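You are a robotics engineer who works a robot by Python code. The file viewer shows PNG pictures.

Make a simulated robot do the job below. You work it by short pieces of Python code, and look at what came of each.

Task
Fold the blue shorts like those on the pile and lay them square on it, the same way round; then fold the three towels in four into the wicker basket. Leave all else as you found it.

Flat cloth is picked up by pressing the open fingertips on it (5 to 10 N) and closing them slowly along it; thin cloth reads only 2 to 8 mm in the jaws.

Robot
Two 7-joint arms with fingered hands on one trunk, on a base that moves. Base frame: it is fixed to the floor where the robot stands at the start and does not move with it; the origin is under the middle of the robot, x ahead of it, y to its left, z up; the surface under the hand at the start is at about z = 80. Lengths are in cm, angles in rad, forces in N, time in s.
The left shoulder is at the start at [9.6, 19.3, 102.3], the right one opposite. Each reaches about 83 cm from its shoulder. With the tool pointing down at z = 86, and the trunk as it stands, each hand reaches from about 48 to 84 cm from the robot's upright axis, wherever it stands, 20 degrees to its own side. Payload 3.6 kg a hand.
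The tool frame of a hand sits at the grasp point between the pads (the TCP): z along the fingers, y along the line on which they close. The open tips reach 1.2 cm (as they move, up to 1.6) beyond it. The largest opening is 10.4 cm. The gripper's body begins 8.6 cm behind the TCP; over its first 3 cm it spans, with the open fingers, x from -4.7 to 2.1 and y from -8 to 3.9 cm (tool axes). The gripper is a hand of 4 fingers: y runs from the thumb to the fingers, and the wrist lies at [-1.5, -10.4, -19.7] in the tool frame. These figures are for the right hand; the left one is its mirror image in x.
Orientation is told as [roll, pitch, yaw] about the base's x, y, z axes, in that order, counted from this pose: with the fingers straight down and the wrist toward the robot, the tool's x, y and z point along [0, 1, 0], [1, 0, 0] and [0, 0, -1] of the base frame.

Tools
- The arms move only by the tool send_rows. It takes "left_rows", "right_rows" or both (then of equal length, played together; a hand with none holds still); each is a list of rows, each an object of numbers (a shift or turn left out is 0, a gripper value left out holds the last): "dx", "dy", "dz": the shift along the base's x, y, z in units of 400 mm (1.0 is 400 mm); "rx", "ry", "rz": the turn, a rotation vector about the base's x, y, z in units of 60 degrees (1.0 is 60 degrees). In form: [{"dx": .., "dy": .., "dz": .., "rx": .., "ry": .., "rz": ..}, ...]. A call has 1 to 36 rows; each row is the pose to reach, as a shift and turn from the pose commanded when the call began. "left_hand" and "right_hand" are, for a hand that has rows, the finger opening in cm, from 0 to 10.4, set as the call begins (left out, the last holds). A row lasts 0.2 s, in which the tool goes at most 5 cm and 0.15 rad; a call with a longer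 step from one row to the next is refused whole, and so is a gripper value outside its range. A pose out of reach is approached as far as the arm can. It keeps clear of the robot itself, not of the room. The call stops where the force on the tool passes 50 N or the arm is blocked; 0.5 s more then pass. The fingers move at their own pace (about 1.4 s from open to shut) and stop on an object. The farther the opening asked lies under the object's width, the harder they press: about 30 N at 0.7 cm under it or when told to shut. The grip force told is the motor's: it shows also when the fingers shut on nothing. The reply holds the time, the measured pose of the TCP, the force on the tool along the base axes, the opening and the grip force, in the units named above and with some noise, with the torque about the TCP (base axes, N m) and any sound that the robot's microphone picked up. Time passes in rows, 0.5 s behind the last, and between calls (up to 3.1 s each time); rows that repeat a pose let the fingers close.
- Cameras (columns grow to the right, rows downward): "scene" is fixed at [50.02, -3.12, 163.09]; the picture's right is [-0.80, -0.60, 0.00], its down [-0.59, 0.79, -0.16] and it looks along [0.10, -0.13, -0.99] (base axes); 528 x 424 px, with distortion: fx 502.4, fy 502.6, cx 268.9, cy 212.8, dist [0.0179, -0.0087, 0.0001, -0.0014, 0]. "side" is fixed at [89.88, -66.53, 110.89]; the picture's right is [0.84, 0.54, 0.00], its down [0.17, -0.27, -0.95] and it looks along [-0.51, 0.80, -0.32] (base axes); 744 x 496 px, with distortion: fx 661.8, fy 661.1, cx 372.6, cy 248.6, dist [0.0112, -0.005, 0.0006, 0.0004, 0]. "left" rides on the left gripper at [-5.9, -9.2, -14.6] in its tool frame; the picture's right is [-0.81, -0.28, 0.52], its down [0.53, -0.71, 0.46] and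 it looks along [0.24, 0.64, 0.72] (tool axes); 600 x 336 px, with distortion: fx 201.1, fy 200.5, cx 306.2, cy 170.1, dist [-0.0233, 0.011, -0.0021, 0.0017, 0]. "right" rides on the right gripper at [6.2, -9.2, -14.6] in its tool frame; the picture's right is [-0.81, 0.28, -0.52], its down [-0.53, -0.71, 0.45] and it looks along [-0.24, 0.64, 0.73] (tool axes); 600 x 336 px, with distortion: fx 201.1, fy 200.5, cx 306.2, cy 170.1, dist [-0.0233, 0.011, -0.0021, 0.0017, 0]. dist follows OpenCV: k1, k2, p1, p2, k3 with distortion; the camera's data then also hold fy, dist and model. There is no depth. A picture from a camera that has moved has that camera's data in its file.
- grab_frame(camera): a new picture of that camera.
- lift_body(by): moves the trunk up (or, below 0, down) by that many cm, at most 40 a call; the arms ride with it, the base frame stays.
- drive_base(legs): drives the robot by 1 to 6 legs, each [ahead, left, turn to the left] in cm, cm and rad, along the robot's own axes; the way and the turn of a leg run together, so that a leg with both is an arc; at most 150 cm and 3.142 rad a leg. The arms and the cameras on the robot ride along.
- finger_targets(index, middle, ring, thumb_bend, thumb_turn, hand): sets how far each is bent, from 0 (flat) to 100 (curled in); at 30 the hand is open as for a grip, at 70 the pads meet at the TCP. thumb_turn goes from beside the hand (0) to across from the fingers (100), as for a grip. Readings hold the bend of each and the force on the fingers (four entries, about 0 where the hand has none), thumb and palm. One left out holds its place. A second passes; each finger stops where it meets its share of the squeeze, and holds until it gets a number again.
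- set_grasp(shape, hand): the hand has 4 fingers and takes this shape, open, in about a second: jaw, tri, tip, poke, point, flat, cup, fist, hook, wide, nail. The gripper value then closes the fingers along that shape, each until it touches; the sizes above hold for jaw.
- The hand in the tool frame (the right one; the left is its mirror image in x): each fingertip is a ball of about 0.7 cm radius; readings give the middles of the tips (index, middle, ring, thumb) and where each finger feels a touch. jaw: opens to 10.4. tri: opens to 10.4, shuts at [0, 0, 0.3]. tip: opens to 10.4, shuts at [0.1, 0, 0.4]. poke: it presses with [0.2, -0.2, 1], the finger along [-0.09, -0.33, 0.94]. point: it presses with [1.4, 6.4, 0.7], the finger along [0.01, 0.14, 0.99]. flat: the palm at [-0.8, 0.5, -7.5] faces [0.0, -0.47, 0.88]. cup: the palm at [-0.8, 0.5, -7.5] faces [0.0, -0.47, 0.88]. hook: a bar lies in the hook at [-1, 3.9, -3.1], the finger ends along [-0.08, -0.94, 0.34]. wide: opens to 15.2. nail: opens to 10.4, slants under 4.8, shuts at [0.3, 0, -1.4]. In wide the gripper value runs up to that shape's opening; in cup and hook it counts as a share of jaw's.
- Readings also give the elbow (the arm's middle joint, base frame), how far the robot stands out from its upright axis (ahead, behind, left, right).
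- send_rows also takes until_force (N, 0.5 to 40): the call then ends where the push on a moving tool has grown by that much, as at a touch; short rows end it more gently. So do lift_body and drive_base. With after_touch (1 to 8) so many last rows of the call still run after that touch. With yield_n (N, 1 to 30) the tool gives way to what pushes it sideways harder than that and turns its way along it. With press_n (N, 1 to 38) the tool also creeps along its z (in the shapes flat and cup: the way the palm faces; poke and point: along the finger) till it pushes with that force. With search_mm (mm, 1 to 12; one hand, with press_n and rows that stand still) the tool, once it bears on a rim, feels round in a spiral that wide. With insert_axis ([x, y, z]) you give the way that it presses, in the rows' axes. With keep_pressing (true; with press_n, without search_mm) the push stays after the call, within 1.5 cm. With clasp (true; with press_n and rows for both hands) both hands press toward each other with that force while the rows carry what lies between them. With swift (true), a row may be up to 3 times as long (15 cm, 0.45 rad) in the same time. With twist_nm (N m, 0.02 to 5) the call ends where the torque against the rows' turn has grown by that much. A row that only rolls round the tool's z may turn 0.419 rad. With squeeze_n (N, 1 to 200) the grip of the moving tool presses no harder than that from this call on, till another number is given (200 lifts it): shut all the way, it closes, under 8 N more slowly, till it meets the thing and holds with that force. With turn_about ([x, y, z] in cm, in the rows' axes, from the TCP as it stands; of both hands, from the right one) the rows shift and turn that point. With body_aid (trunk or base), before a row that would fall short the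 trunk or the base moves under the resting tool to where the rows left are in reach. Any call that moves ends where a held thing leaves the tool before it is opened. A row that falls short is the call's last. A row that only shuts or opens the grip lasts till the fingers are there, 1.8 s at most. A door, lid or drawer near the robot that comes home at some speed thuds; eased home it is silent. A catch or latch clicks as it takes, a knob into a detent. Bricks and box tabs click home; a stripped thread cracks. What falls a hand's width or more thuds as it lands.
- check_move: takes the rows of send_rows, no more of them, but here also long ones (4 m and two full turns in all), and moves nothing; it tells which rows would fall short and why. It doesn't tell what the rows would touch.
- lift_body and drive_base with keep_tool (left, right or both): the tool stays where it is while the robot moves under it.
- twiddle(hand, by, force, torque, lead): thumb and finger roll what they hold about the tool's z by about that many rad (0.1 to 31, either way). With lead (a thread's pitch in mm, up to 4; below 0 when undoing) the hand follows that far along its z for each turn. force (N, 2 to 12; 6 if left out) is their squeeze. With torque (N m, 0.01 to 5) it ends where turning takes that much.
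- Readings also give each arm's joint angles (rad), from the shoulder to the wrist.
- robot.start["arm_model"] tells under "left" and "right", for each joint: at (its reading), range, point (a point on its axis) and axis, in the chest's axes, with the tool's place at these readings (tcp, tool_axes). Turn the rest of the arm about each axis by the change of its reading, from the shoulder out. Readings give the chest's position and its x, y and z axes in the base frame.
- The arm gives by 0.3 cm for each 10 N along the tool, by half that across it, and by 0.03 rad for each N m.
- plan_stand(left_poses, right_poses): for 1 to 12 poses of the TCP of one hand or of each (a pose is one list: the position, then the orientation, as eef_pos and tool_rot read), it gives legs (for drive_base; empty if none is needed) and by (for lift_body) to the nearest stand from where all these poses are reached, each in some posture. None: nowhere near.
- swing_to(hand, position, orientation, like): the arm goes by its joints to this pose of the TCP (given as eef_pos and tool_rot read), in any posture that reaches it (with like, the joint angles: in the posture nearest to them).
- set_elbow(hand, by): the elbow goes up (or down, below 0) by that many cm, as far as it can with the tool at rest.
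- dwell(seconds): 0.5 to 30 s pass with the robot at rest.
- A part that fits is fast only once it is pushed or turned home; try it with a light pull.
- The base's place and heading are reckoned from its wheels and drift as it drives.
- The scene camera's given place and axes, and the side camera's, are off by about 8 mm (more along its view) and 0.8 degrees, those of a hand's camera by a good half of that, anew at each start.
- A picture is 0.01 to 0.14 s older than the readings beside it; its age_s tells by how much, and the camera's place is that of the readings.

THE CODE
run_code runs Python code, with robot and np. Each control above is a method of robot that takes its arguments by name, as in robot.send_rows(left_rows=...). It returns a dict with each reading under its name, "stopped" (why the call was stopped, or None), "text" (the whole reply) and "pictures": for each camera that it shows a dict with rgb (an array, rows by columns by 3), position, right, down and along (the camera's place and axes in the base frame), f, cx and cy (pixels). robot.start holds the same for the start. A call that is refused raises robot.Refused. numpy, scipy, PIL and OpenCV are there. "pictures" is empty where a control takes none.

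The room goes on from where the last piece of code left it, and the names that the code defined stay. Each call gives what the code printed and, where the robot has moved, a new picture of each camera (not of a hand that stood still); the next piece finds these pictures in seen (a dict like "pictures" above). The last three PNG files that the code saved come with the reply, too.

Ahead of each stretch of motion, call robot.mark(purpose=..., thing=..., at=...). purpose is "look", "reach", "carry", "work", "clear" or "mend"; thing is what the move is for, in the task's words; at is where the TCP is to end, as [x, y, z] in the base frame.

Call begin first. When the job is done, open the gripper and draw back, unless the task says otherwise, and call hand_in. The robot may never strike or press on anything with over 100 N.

Request:
begin()

```text
The code runs in /workdir/runs/start0.
time_s: 0.0
left_eef_pos: [55.98, 14.63, 93.82]
left_tool_rot: [0.0, 0.0, 0.0]
left_contact_force: [0.0, 0.0, 0.0]
left_torque: [0.0, 0.0, 0.0]
left_gripper_width: 10.37
left_finger_force: 0.1
left_shape: jaw
left_bend: [30.0, 30.0, 30.0, 30.0, 97.0]
left_finger forces: [0.0, 0.1, 0.0, 0.1, 0.1, 0.1]
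left_fingertips: [[-0.63, 5.79, 0.26], [1.12, 5.95, 0.32], [2.83, 5.94, 0.0], [0.05, -5.95, 0.15]]
left_joint angles: [1.787, 0.546, -0.602, 1.983, 0.796, -2.011, 0.803]
left_elbow: [35.7, 34.1, 93.1]
right_eef_pos: [44.03, -25.61, 100.35]
right_tool_rot: [0.0, -0.002, 0.0]
right_contact_force: [0.0, 0.0, 0.0]
right_torque: [0.0, 0.0, 0.0]
right_gripper_width: 10.37
right_finger_force: 0.1
right_shape: jaw
right_bend: [30.0, 30.0, 30.0, 30.0, 97.0]
right_finger forces: [0.1, 0.0, 0.0, 0.0, 0.0, 0.0]
right_fingertips: [[0.64, 5.81, 0.29], [-1.07, 5.83, 0.39], [-2.76, 5.86, 0.06], [-0.02, -5.85, 0.26]]
right_joint angles: [1.887, 1.068, -0.426, 2.262, -1.759, 2.002, -2.241]
right_elbow: [25.7, -46.0, 99.6]
trunk travel left (down, up): [-25.0, 28.6]
robot x, y, heading: [-0.06, 0.27, -0.001]
stands out: [64.0, 29.0, 42.0, 54.0]
chest position: [8.0, -0.0, 103.45]
chest axes: [[0.8012, 0.0, -0.5984], [0.0, 1.0, 0.0], [0.5984, 0.0, 0.8012]]
at 0 s; pictures: scene, right, left, side
```

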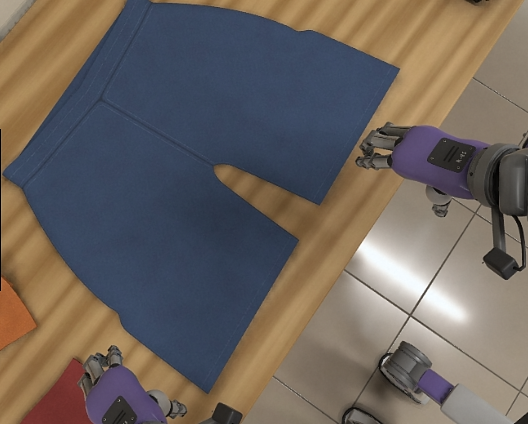

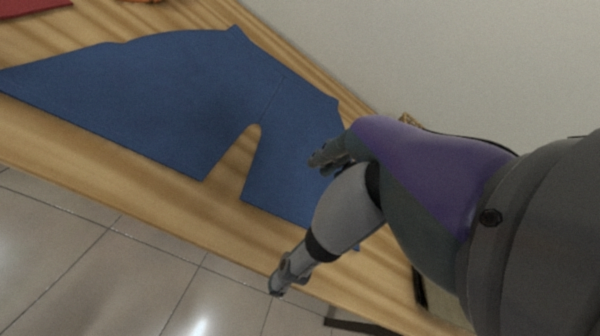

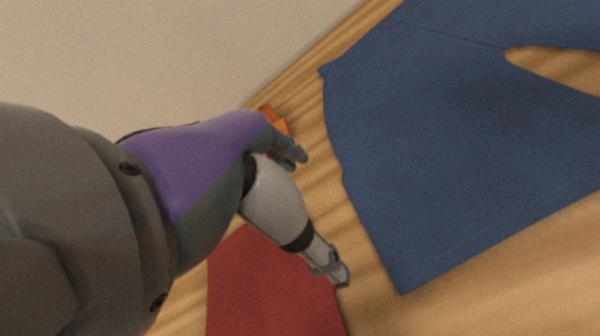

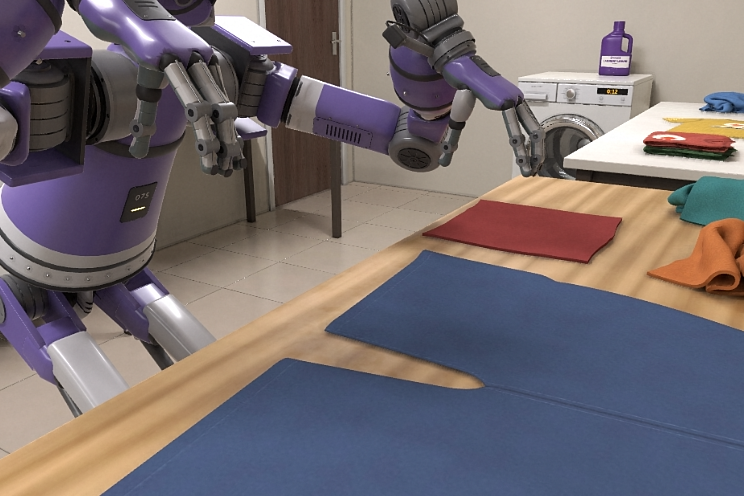

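```python
import numpy as np, cv2, json
from PIL import Image
print(robot.start.keys())
for k,p in robot.start['pictures'].items():
    print(k,{a:(b if a!='rgb' else b.shape) for a,b in p.items()})
print(json.dumps(robot.start['arm_model'])[:3000])
def save(img,name,s=2):
    Image.fromarray(img).resize((int(img.shape[1]*s),int(img.shape[0]*s)),Image.LANCZOS).save(name)
P=robot.start['pictures']
save(P['scene']['rgb'],'a.png',2.5); save(P['right']['rgb'],'b.png',2.5); save(P['side']['rgb'],'c.png',2)
print([m for m in dir(robot) if not m.startswith('_')])
```

```text
dict_keys(['stopped', 'text', 'time_s', 'left_eef_pos', 'left_tool_rot', 'left_contact_force', 'left_torque', 'left_gripper_width', 'left_finger_force', 'left_shape', 'left_bend', 'left_finger forces', 'left_fingertips', 'left_joint angles', 'left_elbow', 'right_eef_pos', 'right_tool_rot', 'right_contact_force', 'right_torque', 'right_gripper_width', 'right_finger_force', 'right_shape', 'right_bend', 'right_finger forces', 'right_fingertips', 'right_joint angles', 'right_elbow', 'trunk travel left (down, up)', 'robot x, y, heading', 'stands out', 'chest position', 'chest axes', 'pictures', 'arm_model'])
scene {'position': array([ 50.02,  -3.12, 163.09]), 'right': array([-0.8022, -0.597 ,  0.    ]), 'down': array([-0.5889,  0.7913, -0.1647]), 'along': array([ 0.0983, -0.1321, -0.9863]), 'f': 502.4, 'cx': 268.9, 'cy': 212.8, 'fy': 502.6, 'dist': array([ 0.0179, -0.0087,  0.0001, -0.0014,  0.    ]), 'model': 'radial', 'age_s': 0.023, 'rgb': (424, 528, 3)}
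right {'position': array([ 34.78, -19.34, 114.9 ]), 'right': array([ 0.2742, -0.811 ,  0.5168]), 'down': array([-0.7122, -0.5323, -0.4576]), 'along': array([ 0.6462, -0.2426, -0.7236]), 'f': 201.1, 'cx': 306.2, 'cy': 170.1, 'fy': 200.5, 'dist': array([-0.0233,  0.011 , -0.0021,  0.0017,  0.    ]), 'model': 'radial', 'age_s': 0.045, 'rgb': (336, 600, 3)}
left {'position': array([ 46.79,   8.7 , 108.39]), 'right': array([-0.2747, -0.8104, -0.5176]), 'down': array([-0.7123,  0.533 , -0.4565]), 'along': array([ 0.6459,  0.2433, -0.7237]), 'f': 201.1, 'cx': 306.2, 'cy': 170.1, 'fy': 200.5, 'dist': array([-0.0233,  0.011 , -0.0021,  0.0017,  0.    ]), 'model': 'radial', 'age_s': 0.023, 'rgb': (336, 600, 3)}
side {'position': array([ 89.88, -66.53, 110.89]), 'right': array([0.8446, 0.5355, 0.    ]), 'down': array([ 0.1711, -0.2699, -0.9476]), 'along': array([-0.5074,  0.8003, -0.3195]), 'f': 661.8, 'cx': 372.6, 'cy': 248.6, 'fy': 661.1, 'dist': array([ 0.0112, -0.005 ,  0.0006,  0.0004,  0.    ]), 'model': 'radial', 'age_s': 0.023, 'rgb': (496, 744, 3)}
{"left": {"at": [1.78652, 0.54629, -0.60179, 1.98217, 0.79674, -2.00975, 0.8025], "range": [[-1.15192, 2.96706], [-0.40143, 2.56563], [-2.56563, 2.56563], [0.03491, 2.51327], [-2.86234, 2.86234], [-2.00713, 2.00713], [-3.00197, 3.00197]], "point": [[2.0, 12.46, 0.0], [2.0, 19.26, 0.0], [9.81, 24.12, 1.71], [28.37, 34.06, 8.24], [28.59, 28.88, 16.4], [24.04, 16.13, 30.55], [29.32, 16.13, 29.01]], "axis": [[0.0, -1.0, 0.0], [-0.214, 0.0, 0.9768], [-0.8347, -0.5195, -0.1829], [0.5394, -0.7044, -0.4613], [0.2322, 0.6511, -0.7226], [-0.2016, -0.6946, -0.6906], [-0.96, 0.0003, 0.2799]], "slides": [false, false, false, false, false, false, false], "tcp": [44.21, 14.62, 20.99], "tool_axes": [[0.0005, 1.0, 0.0003], [0.8013, -0.0006, 0.5982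], [0.5982, 0.0, -0.8013]]}, "right": {"at": [1.88653, 1.06884, -0.42586, 2.26282, -1.75842, 2.00207, -2.2403], "range": [[-1.15192, 2.96706], [-0.40143, 2.56563], [-2.56563, 2.56563], [0.03491, 2.51327], [-2.86234, 2.86234], [-2.00713, 2.00713], [-3.00197, 3.00197]], "point": [[2.0, -12.46, 0.0], [2.0, -19.26, 0.0], [6.28, -27.47, 1.4], [16.45, -46.03, 7.51], [15.33, -41.07, 15.73], [10.54, -27.12, 28.61], [15.83, -27.11, 27.08]], "axis": [[0.0, -1.0, 0.0], [0.3106, 0.0, -0.9505], [0.4573, -0.8767, 0.1494], [-0.8872, -0.4382, 0.1447], [-0.2446, 0.7124, 0.6578], [-0.2189, 0.6203, -0.7532], [0.9604, 0.0003, -0.2788]], "slides": [false, false, false, false, false, false, false], "tcp": [30.72, -25.61, 19.08], "tool_axes": [[-0.0004, 1.0, -0.0003], [0.8006, 0.0005, 0.5992], [0.5992, 0.0, -0.8006]]}}
['Refused', 'start']
at 0 s; pictures: a.png, b.png, c.png
```

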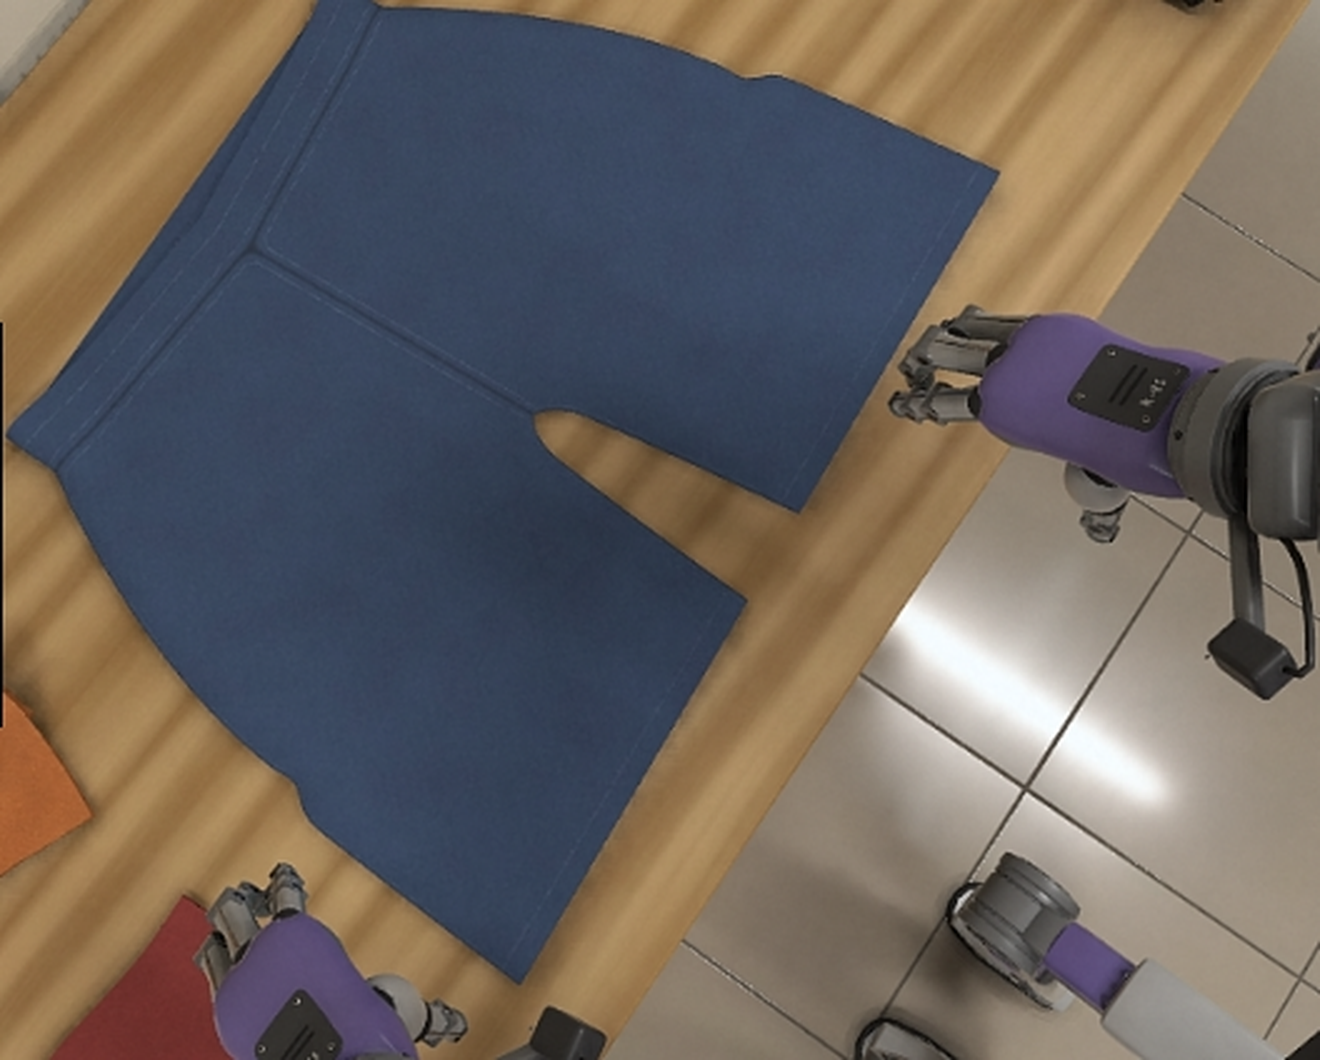

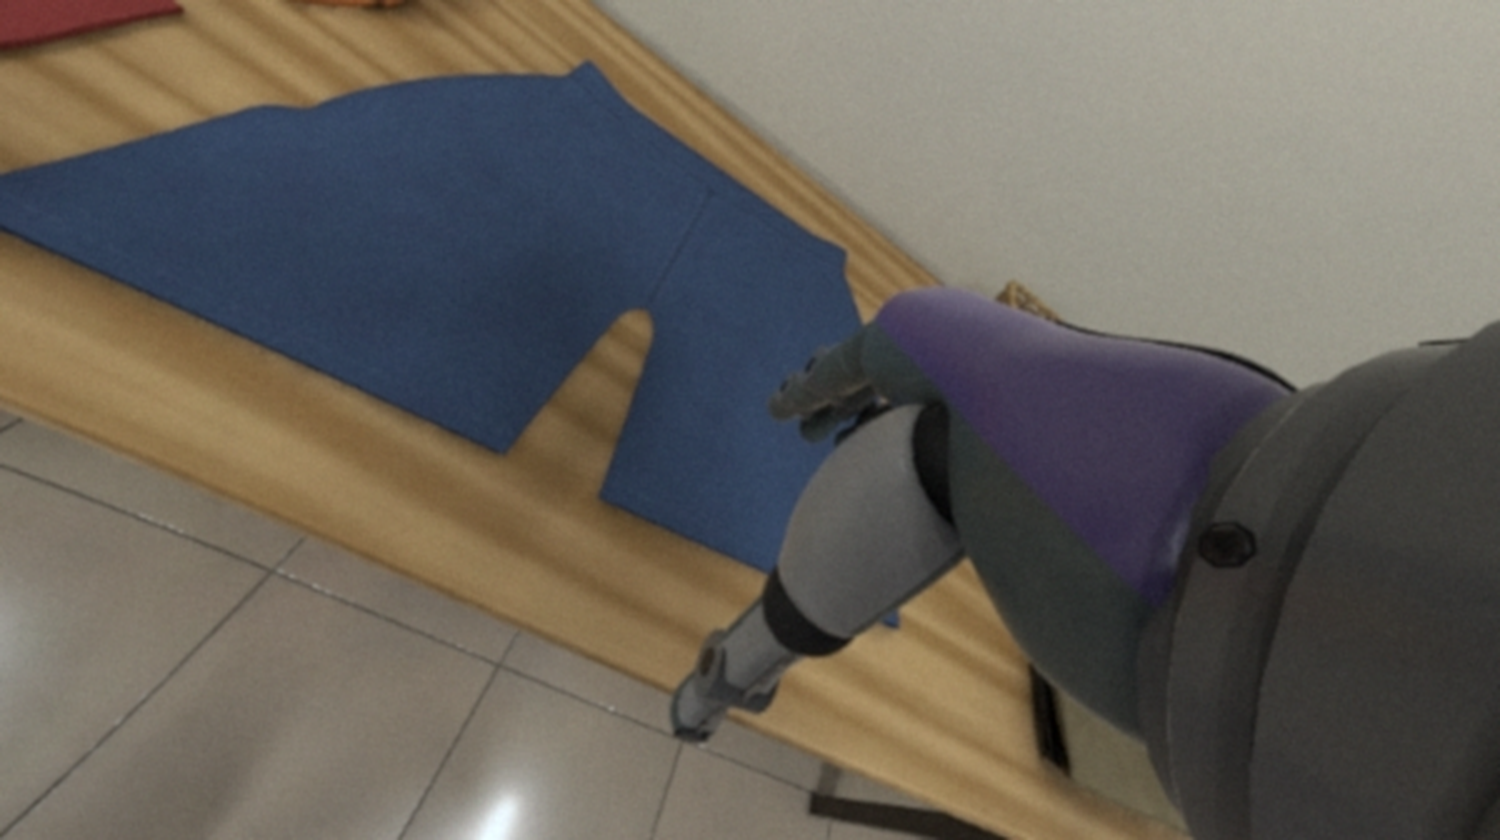

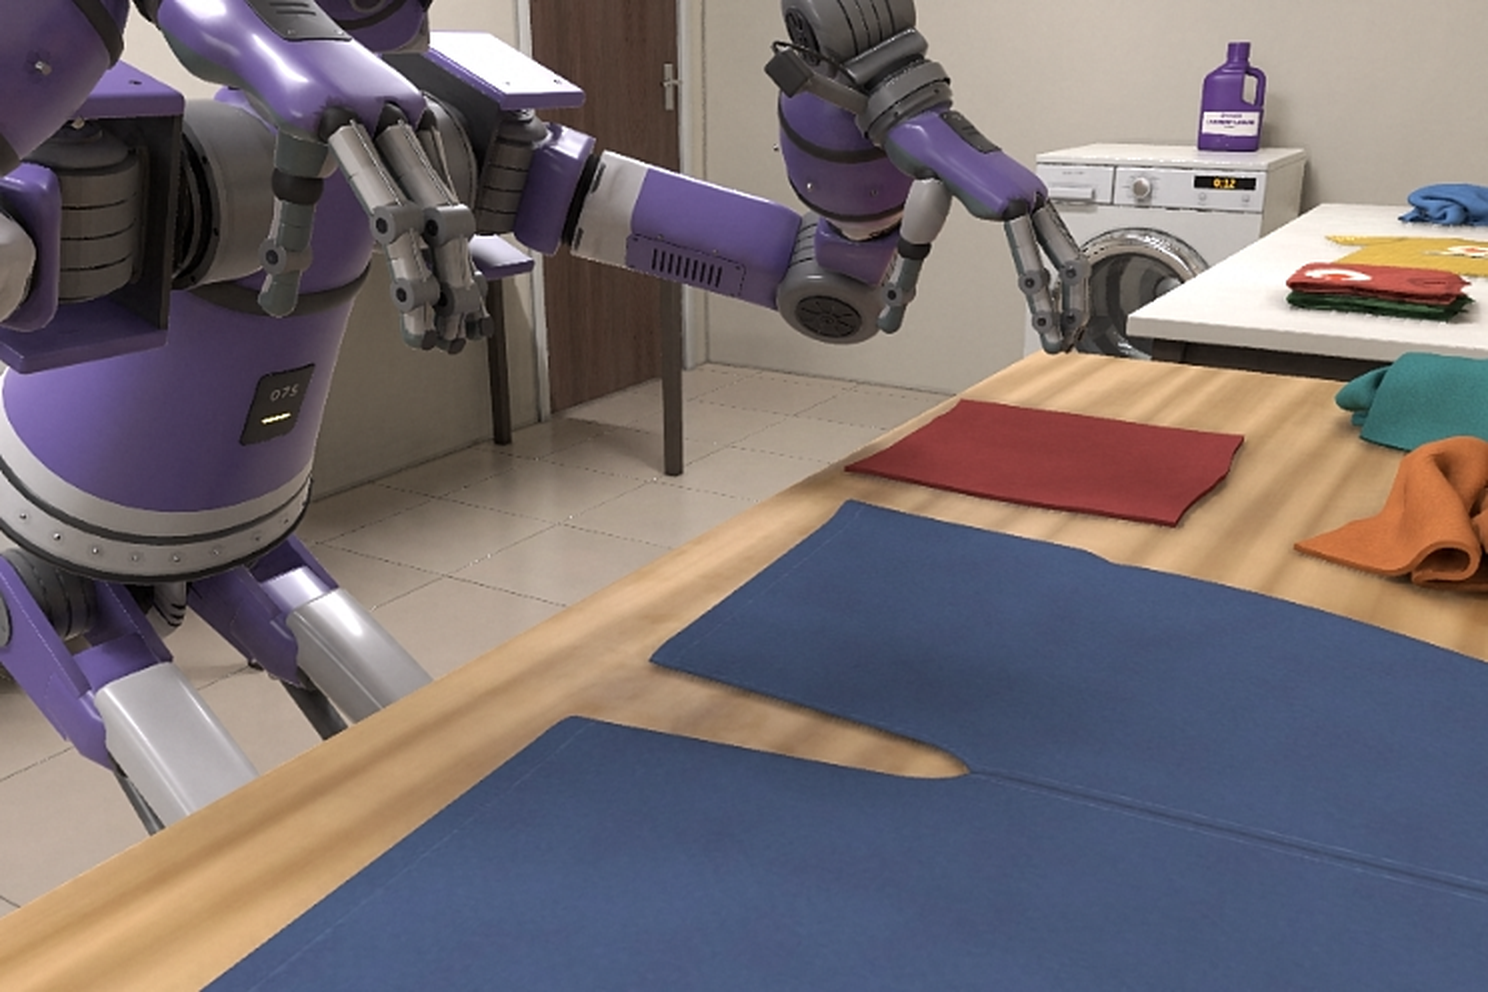

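```python
from scipy.spatial.transform import Rotation as Rot
def KD(p):
    return np.array([[p['f'],0,p['cx']],[0,p.get('fy',p['f']),p['cy']],[0,0,1.]]), np.array(p.get('dist',np.zeros(5)),float)
def Rc(p): return np.array([p['right'],p['down'],p['along']],float)
def proj(p,X):
    X=np.atleast_2d(np.array(X,float)); K,D=KD(p)
    c=(X-p['position'])@Rc(p).T
    z=np.maximum(c[:,2],1e-3); x=c[:,0]/z; y=c[:,1]/z; r2=x*x+y*y
    f=1+D[0]*r2+D[1]*r2**2+D[4]*r2**3
    xd=x*f+2*D[2]*x*y+D[3]*(r2+2*x*x); yd=y*f+D[2]*(r2+2*y*y)+2*D[3]*x*y
    uv=np.stack([K[0,0]*xd+K[0,2],K[1,1]*yd+K[1,2]],1)
    uv[(c[:,2]<=1e-2)|(r2>5)]=-1e4
    return uv
def ray(p,uv):
    K,D=KD(p); n=cv2.undistortPoints(np.array(uv,float).reshape(-1,1,2),K,D).reshape(-1,2)
    d=np.c_[n,np.ones(len(n))]@Rc(p); return d/np.linalg.norm(d,axis=1,keepdims=True)
def bp(p,uv,z=80.):
    d=ray(p,uv); t=(z-p['position'][2])/d[:,2]; return p['position']+d*t[:,None]
def tri(obs):
    A=np.zeros((3,3));b=np.zeros(3)
    for p,uv in obs:
        d=ray(p,uv)[0]; M=np.eye(3)-np.outer(d,d); A+=M; b+=M@p['position']
    X=np.linalg.solve(A,b); return X,[np.round(proj(p,X)[0]-uv,1) for p,uv in obs]
def ortho(p,xr=(30,115),yr=(-90,80),z=80.,s=8,grid=10):
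    # image: up = +x, left = +y
    xs=xr[1]-np.arange(int((xr[1]-xr[0])*s))/s; ys=yr[1]-np.arange(int((yr[1]-yr[0])*s))/s
    Y,X=np.meshgrid(ys,xs); uv=proj(p,np.c_[X.ravel(),Y.ravel(),np.full(X.size,z)]).astype(np.float32)
    im=cv2.remap(p['rgb'],uv[:,0].reshape(X.shape),uv[:,1].reshape(X.shape),cv2.INTER_CUBIC)
    if grid:
        ov=im.copy()
        for x in np.arange(np.ceil(xr[0]/grid)*grid,xr[1],grid):
            r=int(round((xr[1]-x)*s)); cv2.line(ov,(0,r),(im.shape[1],r),(255,255,255),1)
        for y in np.arange(np.ceil(yr[0]/grid)*grid,yr[1],grid):
            c=int(round((yr[1]-y)*s)); cv2.line(ov,(c,0),(c,im.shape[0]),(255,255,255),1)
        im=cv2.addWeighted(im,0.7,ov,0.3,0)
        for x in np.arange(np.ceil(xr[0]/grid)*grid,xr[1],grid):
            r=int(round((xr[1]-x)*s)); cv2.putText(im,'%g'%x,(2,r-2),0,0.45,(255,255,0),1)
        for y in np.arange(np.ceil(yr[0]/grid)*grid,yr[1],grid):
            c=int(round((yr[1]-y)*s)); cv2.putText(im,'%g'%y,(c+2,12),0,0.45,(0,255,255),1)
    return im
def sv(im,n): Image.fromarray(im).save(n)
sv(ortho(P['scene'],yr=(-70,50),s=10),'a.png')
sv(ortho(P['side'],xr=(30,115),yr=(-50,110),s=8),'b.png')
sv(np.vstack([ortho(P['right'],yr=(-130,70),s=6),ortho(P['left'],yr=(-100,100),s=6)]),'c.png')
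```

```text
at 0 s; pictures: a.png, b.png, c.png
```

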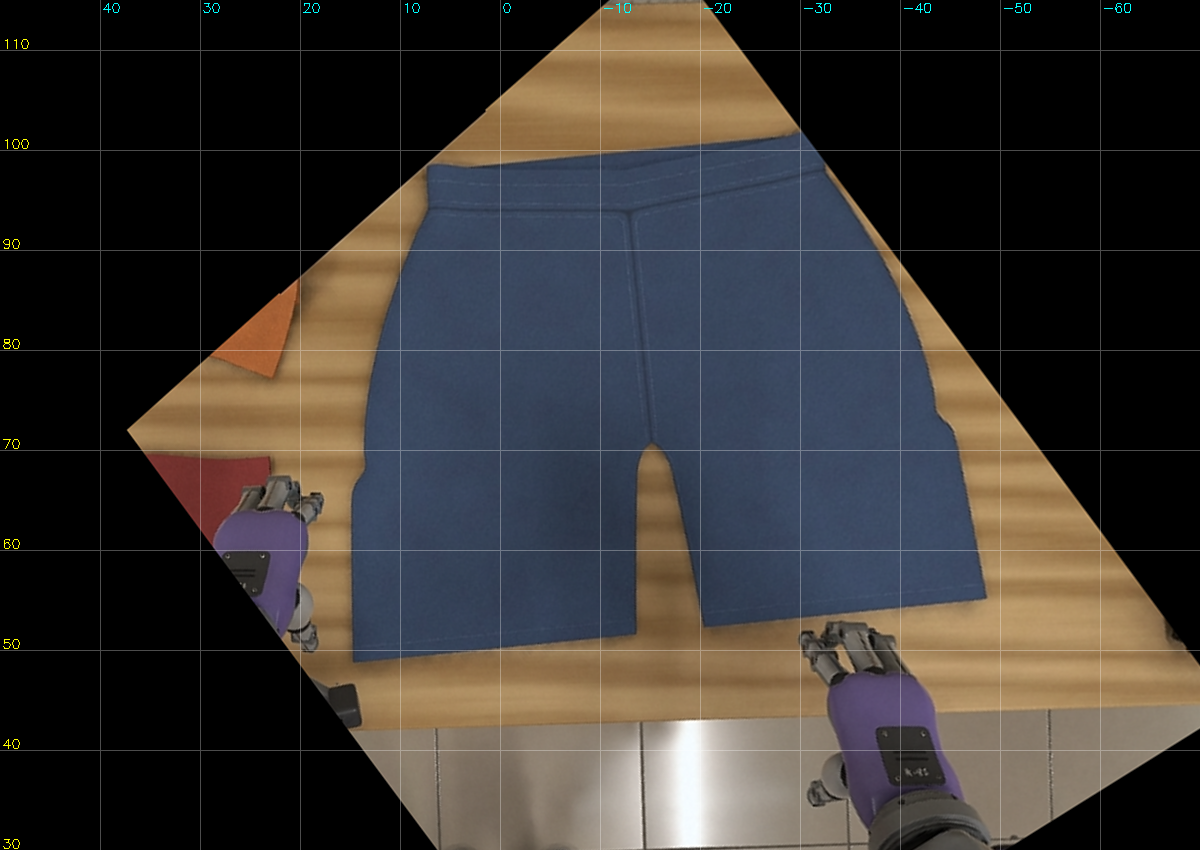

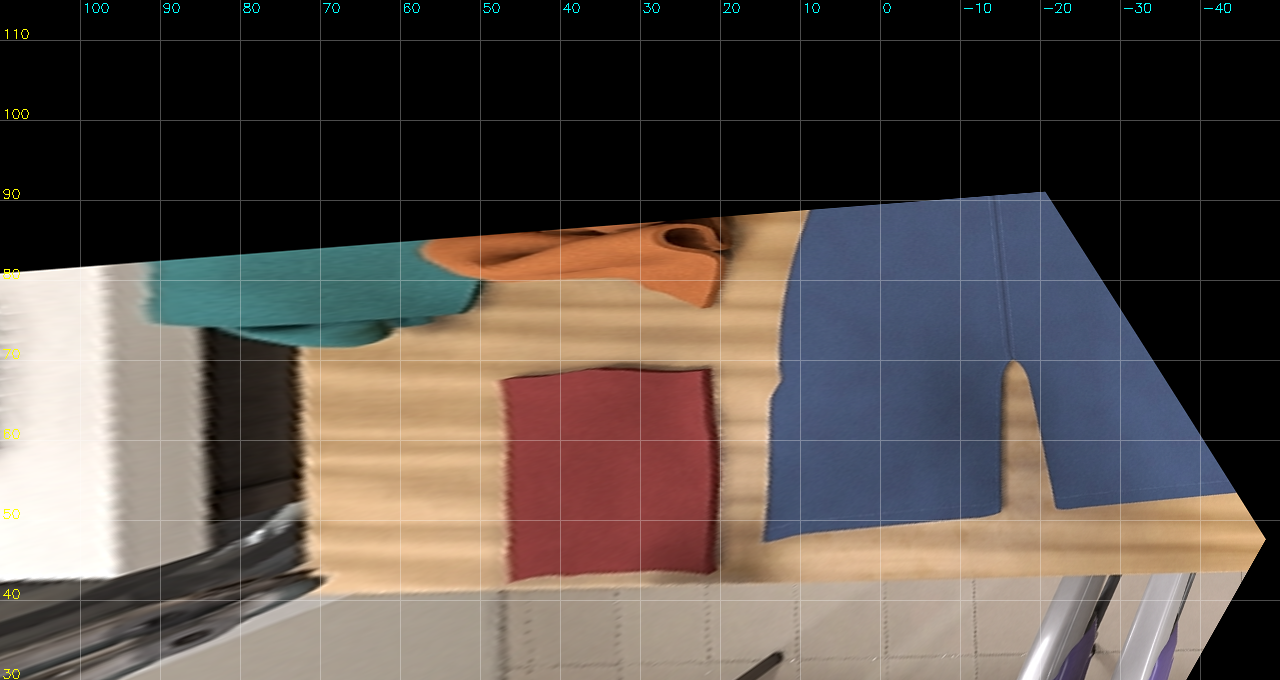

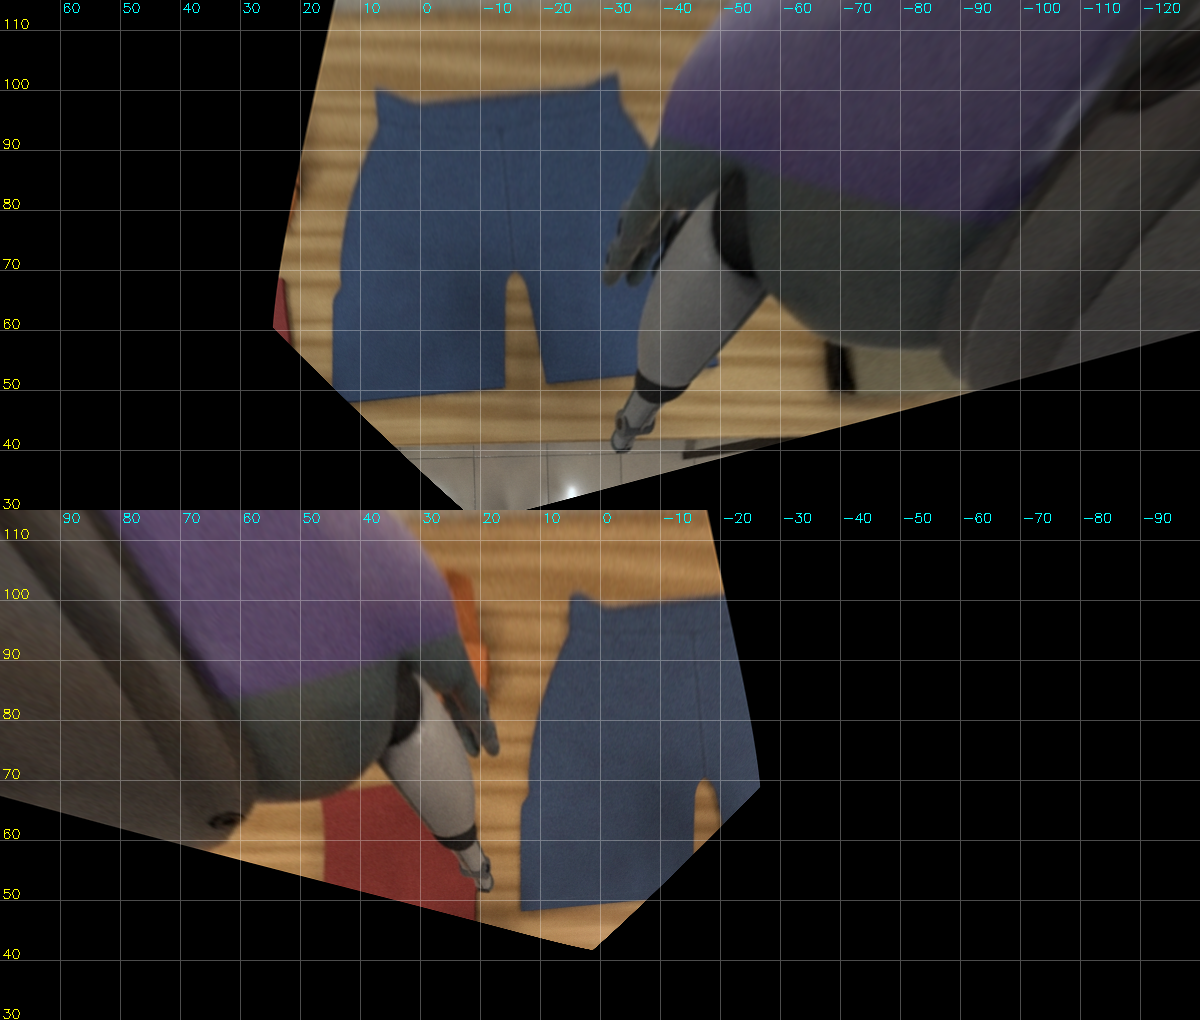

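```python
from scipy.spatial.transform import Slerp
from scipy.interpolate import CubicSpline, PchipInterpolator
R0=np.array([[0,1,0],[1,0,0],[0,0,-1.]]).T
def RR(rpy): return Rot.from_euler('xyz',rpy)
S={'r':robot.start}
def upd(r,show=True):
    S['r']=r
    if show: brief(r)
    return r
def brief(r):
    print('t',r['time_s'],'stopped:',r['stopped'],'base',r.get('robot x, y, heading'))
    for h in('left','right'):
        print(' ',h,r[h+'_eef_pos'],r[h+'_tool_rot'],'F',r[h+'_contact_force'],'w',r[h+'_gripper_width'],'gf',r[h+'_finger_force'],'ff',r[h+'_finger forces'],'elb',r[h+'_elbow'])
    ex=[l for l in r['text'].split('\n') if not any(l.startswith(k) for k in ('left_','right_','time_s','trunk travel','robot x','stands out','chest '))]
    if ex: print('  >>',' | '.join(ex)[:900])
def pose(h): return np.array(S['r'][h+'_eef_pos'],float), np.array(S['r'][h+'_tool_rot'],float)
def mkrow(p0,r0,p,R):
    d=(np.array(p)-p0)/40; v=(R*RR(r0).inv()).as_rotvec()/(np.pi/3)
    return dict(dx=float(d[0]),dy=float(d[1]),dz=float(d[2]),rx=float(v[0]),ry=float(v[1]),rz=float(v[2]))
def dense(h,wps,start=None):
    p0,r0=pose(h) if start is None else start
    ps=[p0]; rs=[RR(r0)]
    for w in wps:
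        ps.append(np.array(w[0],float)); rs.append(RR(w[1]) if (len(w)>1 and w[1] is not None) else rs[-1])
    ps=np.array(ps)
    seg=np.array([max(np.linalg.norm(ps[i+1]-ps[i]),33*(rs[i+1]*rs[i].inv()).magnitude(),1e-3) for i in range(len(ps)-1)])
    t=np.r_[0,np.cumsum(seg)]; t/=t[-1]
    f=PchipInterpolator(t,ps); sl=Slerp(t,Rot.concatenate(rs))
    return f,sl,(p0,r0)
def ease(n):
    v=np.minimum(1,np.minimum(np.arange(1,n+1)/2.5,np.arange(n,0,-1)/3.)); s=np.cumsum(v); return np.clip(s/s[-1],0,1)
def plan(L=None,R=None,v=4.5,w=0.135,nmin=1,hold=0):
    D={h:dense(h,x) for h,x in(('left',L),('right',R)) if x}
    for n in range(nmin,400):
        s=np.r_[0,ease(n)]; ok=True
        for h,(f,sl,_) in D.items():
            p=f(s); r=sl(s)
            if np.linalg.norm(np.diff(p,axis=0),axis=1).max()>v or (r[1:]*r[:-1].inv()).magnitude().max()>w: ok=False
        if ok:break
    out={}
    for h,(f,sl,(p0,r0)) in D.items():
        rows=[mkrow(p0,r0,f(x),sl(x)) for x in s[1:]]; rows+= [rows[-1]]*hold
        out[h+'_rows']=rows
    return out
def go(L=None,R=None,v=4.5,w=0.135,nmin=1,hold=0,show=True,**kw):
    o=plan(L,R,v,w,nmin,hold)
    n=len(next(iter(o.values())))
    assert n<=36,n
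    return upd(robot.send_rows(**o,**kw),show)
def chk(L=None,R=None,v=4.5,w=0.135):
    o=plan(L,R,v,w); n=len(next(iter(o.values())))
    if n>36: o={k:[x[int(round(i))] for i in np.linspace(0,n-1,36)] for k,x in o.items()}
    r=robot.check_move(**o); print(n,'rows:',r['text'][:1200]); return r
r=chk(R=[([46,-66,104],[0,0,-1.35])])
print(r.keys())
# feet and waist
print(bp(P['scene'],[[380,362],[345,412]],z=3))
```

```text
12 rows: every row is in reach
right fingertips at the last pose, as now bent (base frame): [[47.9, -71.5, 103.7], [46.2, -72.0, 103.6], [44.6, -72.4, 104.0], [44.7, -60.2, 103.8]]
dict_keys(['stopped', 'text', 'every row is in reach', 'right fingertips at the last pose, as now bent (base frame)', 'pictures'])
[[10.82051267 -7.68544282  3.        ]
 [11.0572612  10.63773446  3.        ]]
at 0 s; pictures: scene, side
```

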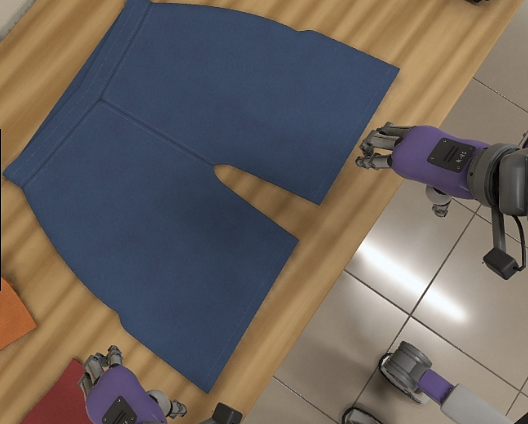

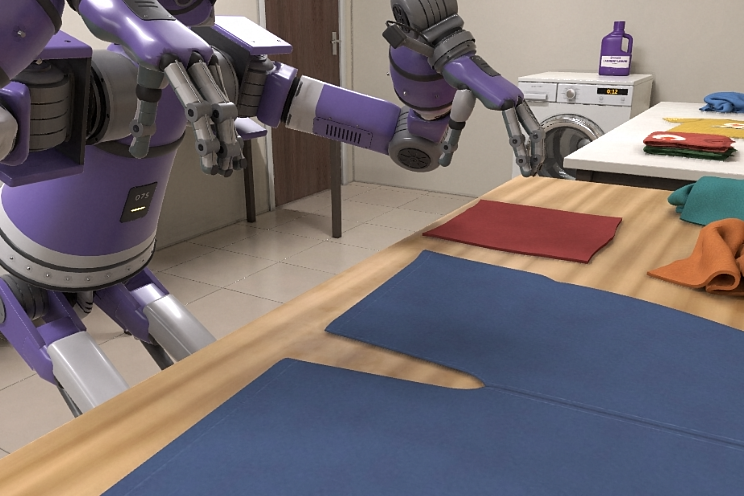

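```python
def Rtool(rpy): return RR(rpy).as_matrix()@R0
CAM={}
for h in('left','right'):
    p=P[h]; T=Rtool(robot.start[h+'_tool_rot'])
    CAM[h]=(T.T@(p['position']-np.array(robot.start[h+'_eef_pos'])), Rc(p)@T)
def vcam(h,pos,rpy):
    T=Rtool(rpy); c=dict(P[h]); c['position']=np.array(pos)+T@CAM[h][0]; A=CAM[h][1]@T.T
    c['right'],c['down'],c['along']=A; return c
def box(x0,x1,y0,y1,z): 
    c=np.array([[x0,y0,z],[x1,y0,z],[x1,y1,z],[x0,y1,z],[x0,y0,z]],float)
    return np.vstack([np.linspace(c[i],c[i+1],12) for i in range(4)])
def preview(h,pos,rpy,boxes):
    c=vcam(h,pos,rpy); im=P[h]['rgb'].copy()
    for b,col in zip(boxes,[(255,0,0),(0,255,0),(0,255,255),(255,255,0)]):
        for u in proj(c,b):
            if abs(u).max()<2000: cv2.circle(im,(int(u[0]),int(u[1])),2,col,-1)
    return im
B=[box(49,78,-67,-100,84),box(82,112,-50,-95,90)]
c=[([46,-66,104],[0,0,-1.35]),([46,-66,104],[0.3,0,-1.35]),([48,-70,100],[0,-0.3,-1.2]),([50,-72,104],[-0.3,-0.2,-1.2])]
ims=[preview('right',*x,B) for x in c]
sv(np.vstack([np.hstack(ims[:2]),np.hstack(ims[2:])]),'a.png')
```

```text
at 0 s; pictures: a.png
```

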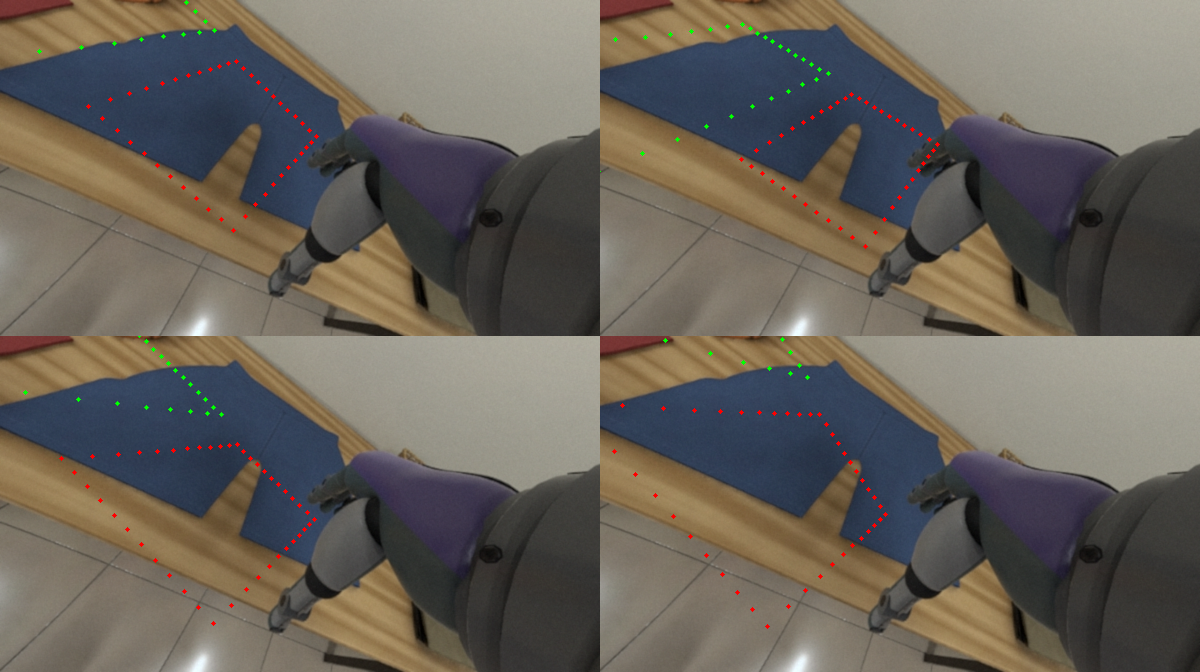

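```python
tgt=([47,-68,102],[0.3,-0.12,-1.35])
chk(R=[tgt])
robot.mark(purpose='look',thing='the pile of folded shorts and the wicker basket',at=tgt[0])
r=go(R=[tgt])
c=robot.grab_frame(camera='right')['pictures']['right']; look1=c
save(c['rgb'],'a.png',2.5)
sv(ortho(c,xr=(35,120),yr=(-125,-40),z=83,s=11),'b.png')
```

```text
12 rows: every row is in reach
right fingertips at the last pose, as now bent (base frame): [[48.9, -73.5, 102.6], [47.4, -74.0, 102.0], [45.7, -74.4, 101.9], [45.8, -62.3, 101.1]]
t 3.0 stopped: None base [-0.06, 0.27, -0.001]
  left [55.96, 14.63, 93.83] [0.0, 0.0, 0.0] F [-0.4, -0.1, 0.1] w 10.37 gf 0.0 ff [0.1, 0.1, 0.0, 0.0, 0.0, 0.1] elb [35.7, 34.0, 93.1]
  right [46.97, -68.02, 102.03] [0.297, -0.115, -1.349] F [0.9, 1.5, -2.1] w 10.37 gf 0.0 ff [0.1, 0.0, 0.1, 0.0, 0.0, 0.1] elb [14.6, -50.2, 102.5]
  >> right joints allow a turn about the tool's z of: [1.222, -0.698]
at 3 s; pictures: scene, right, side, a.png, b.png
```

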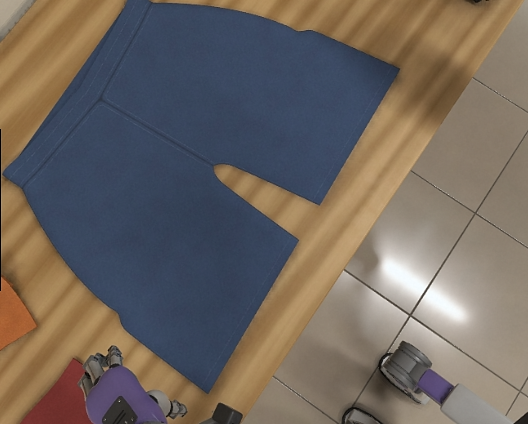

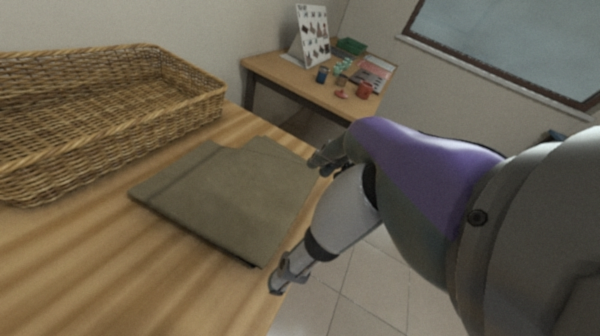

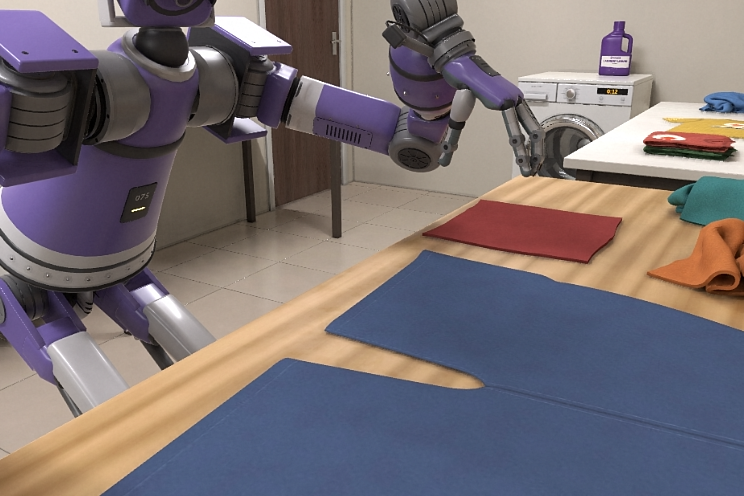

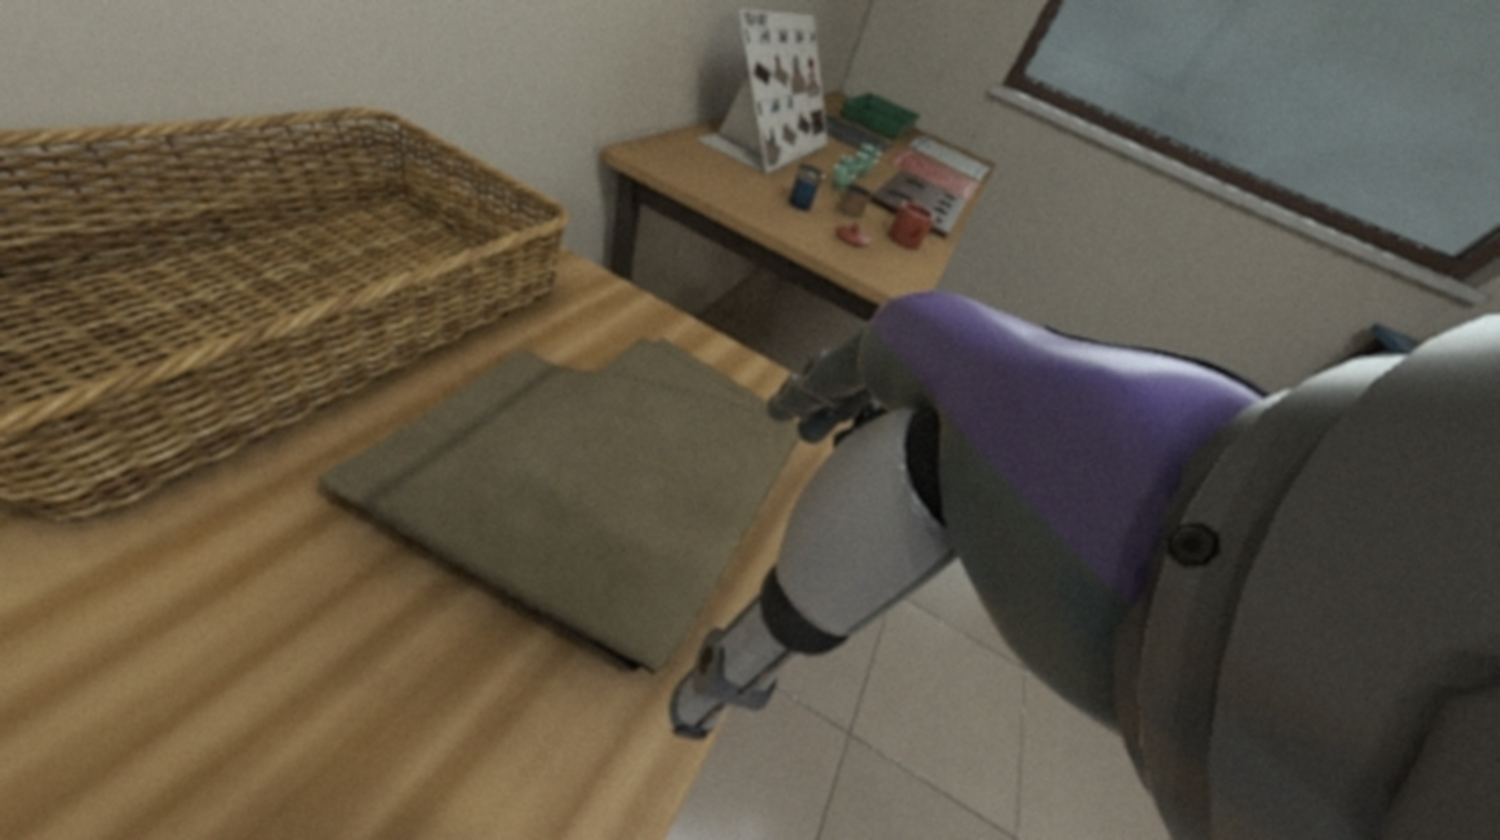

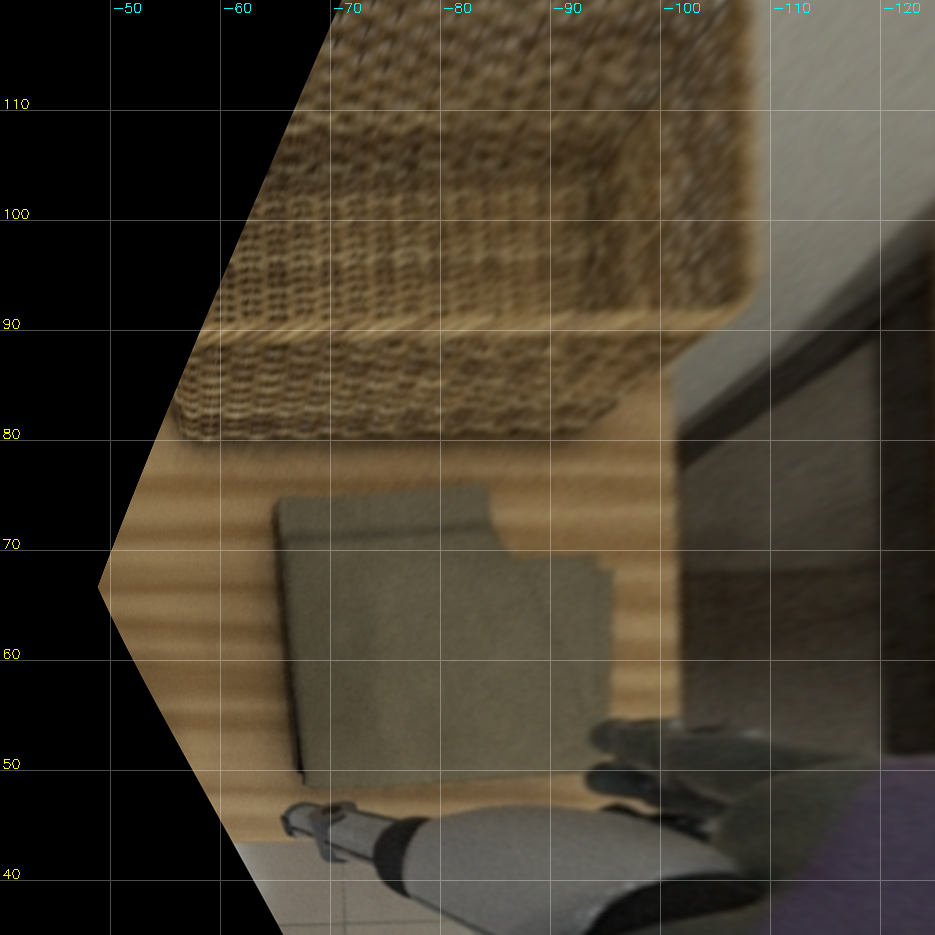

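```python
def avg(cam,n=12):
    fs=[robot.grab_frame(camera=cam) for i in range(n)]
    c=dict(fs[-1]['pictures'][cam]); c['f32']=np.mean([f['pictures'][cam]['rgb'].astype(np.float32) for f in fs],0); c['rgb']=np.clip(c['f32']+.5,0,255).astype(np.uint8)
    print('time',fs[0].get('time_s'),fs[-1].get('time_s'))
    return c
look1=avg('right',16)
def crop(c,x0,y0,x1,y1,s=6,sharp=1.5,gain=None):
    a=(c['f32'] if 'f32' in c else c['rgb'].astype(np.float32))[y0:y1,x0:x1]
    a=cv2.resize(a,None,fx=s,fy=s,interpolation=cv2.INTER_CUBIC)
    if sharp: a=a+sharp*(a-cv2.GaussianBlur(a,(0,0),s*1.3))
    if gain: a=(a-gain[0])*gain[1]
    return np.clip(a,0,255).astype(np.uint8)
sv(crop(look1,115,120,335,280,6,1.5,(20,2.0)),'a.png')
o=ortho(look1,xr=(44,80),yr=(-100,-60),z=82.5,s=28,grid=0).astype(np.float32)
o=o+1.5*(o-cv2.GaussianBlur(o,(0,0),8)); sv(np.clip((o-40)*2.6,0,255).astype(np.uint8),'b.png')
```

```text
time None None
at 3 s; pictures: a.png, b.png
```

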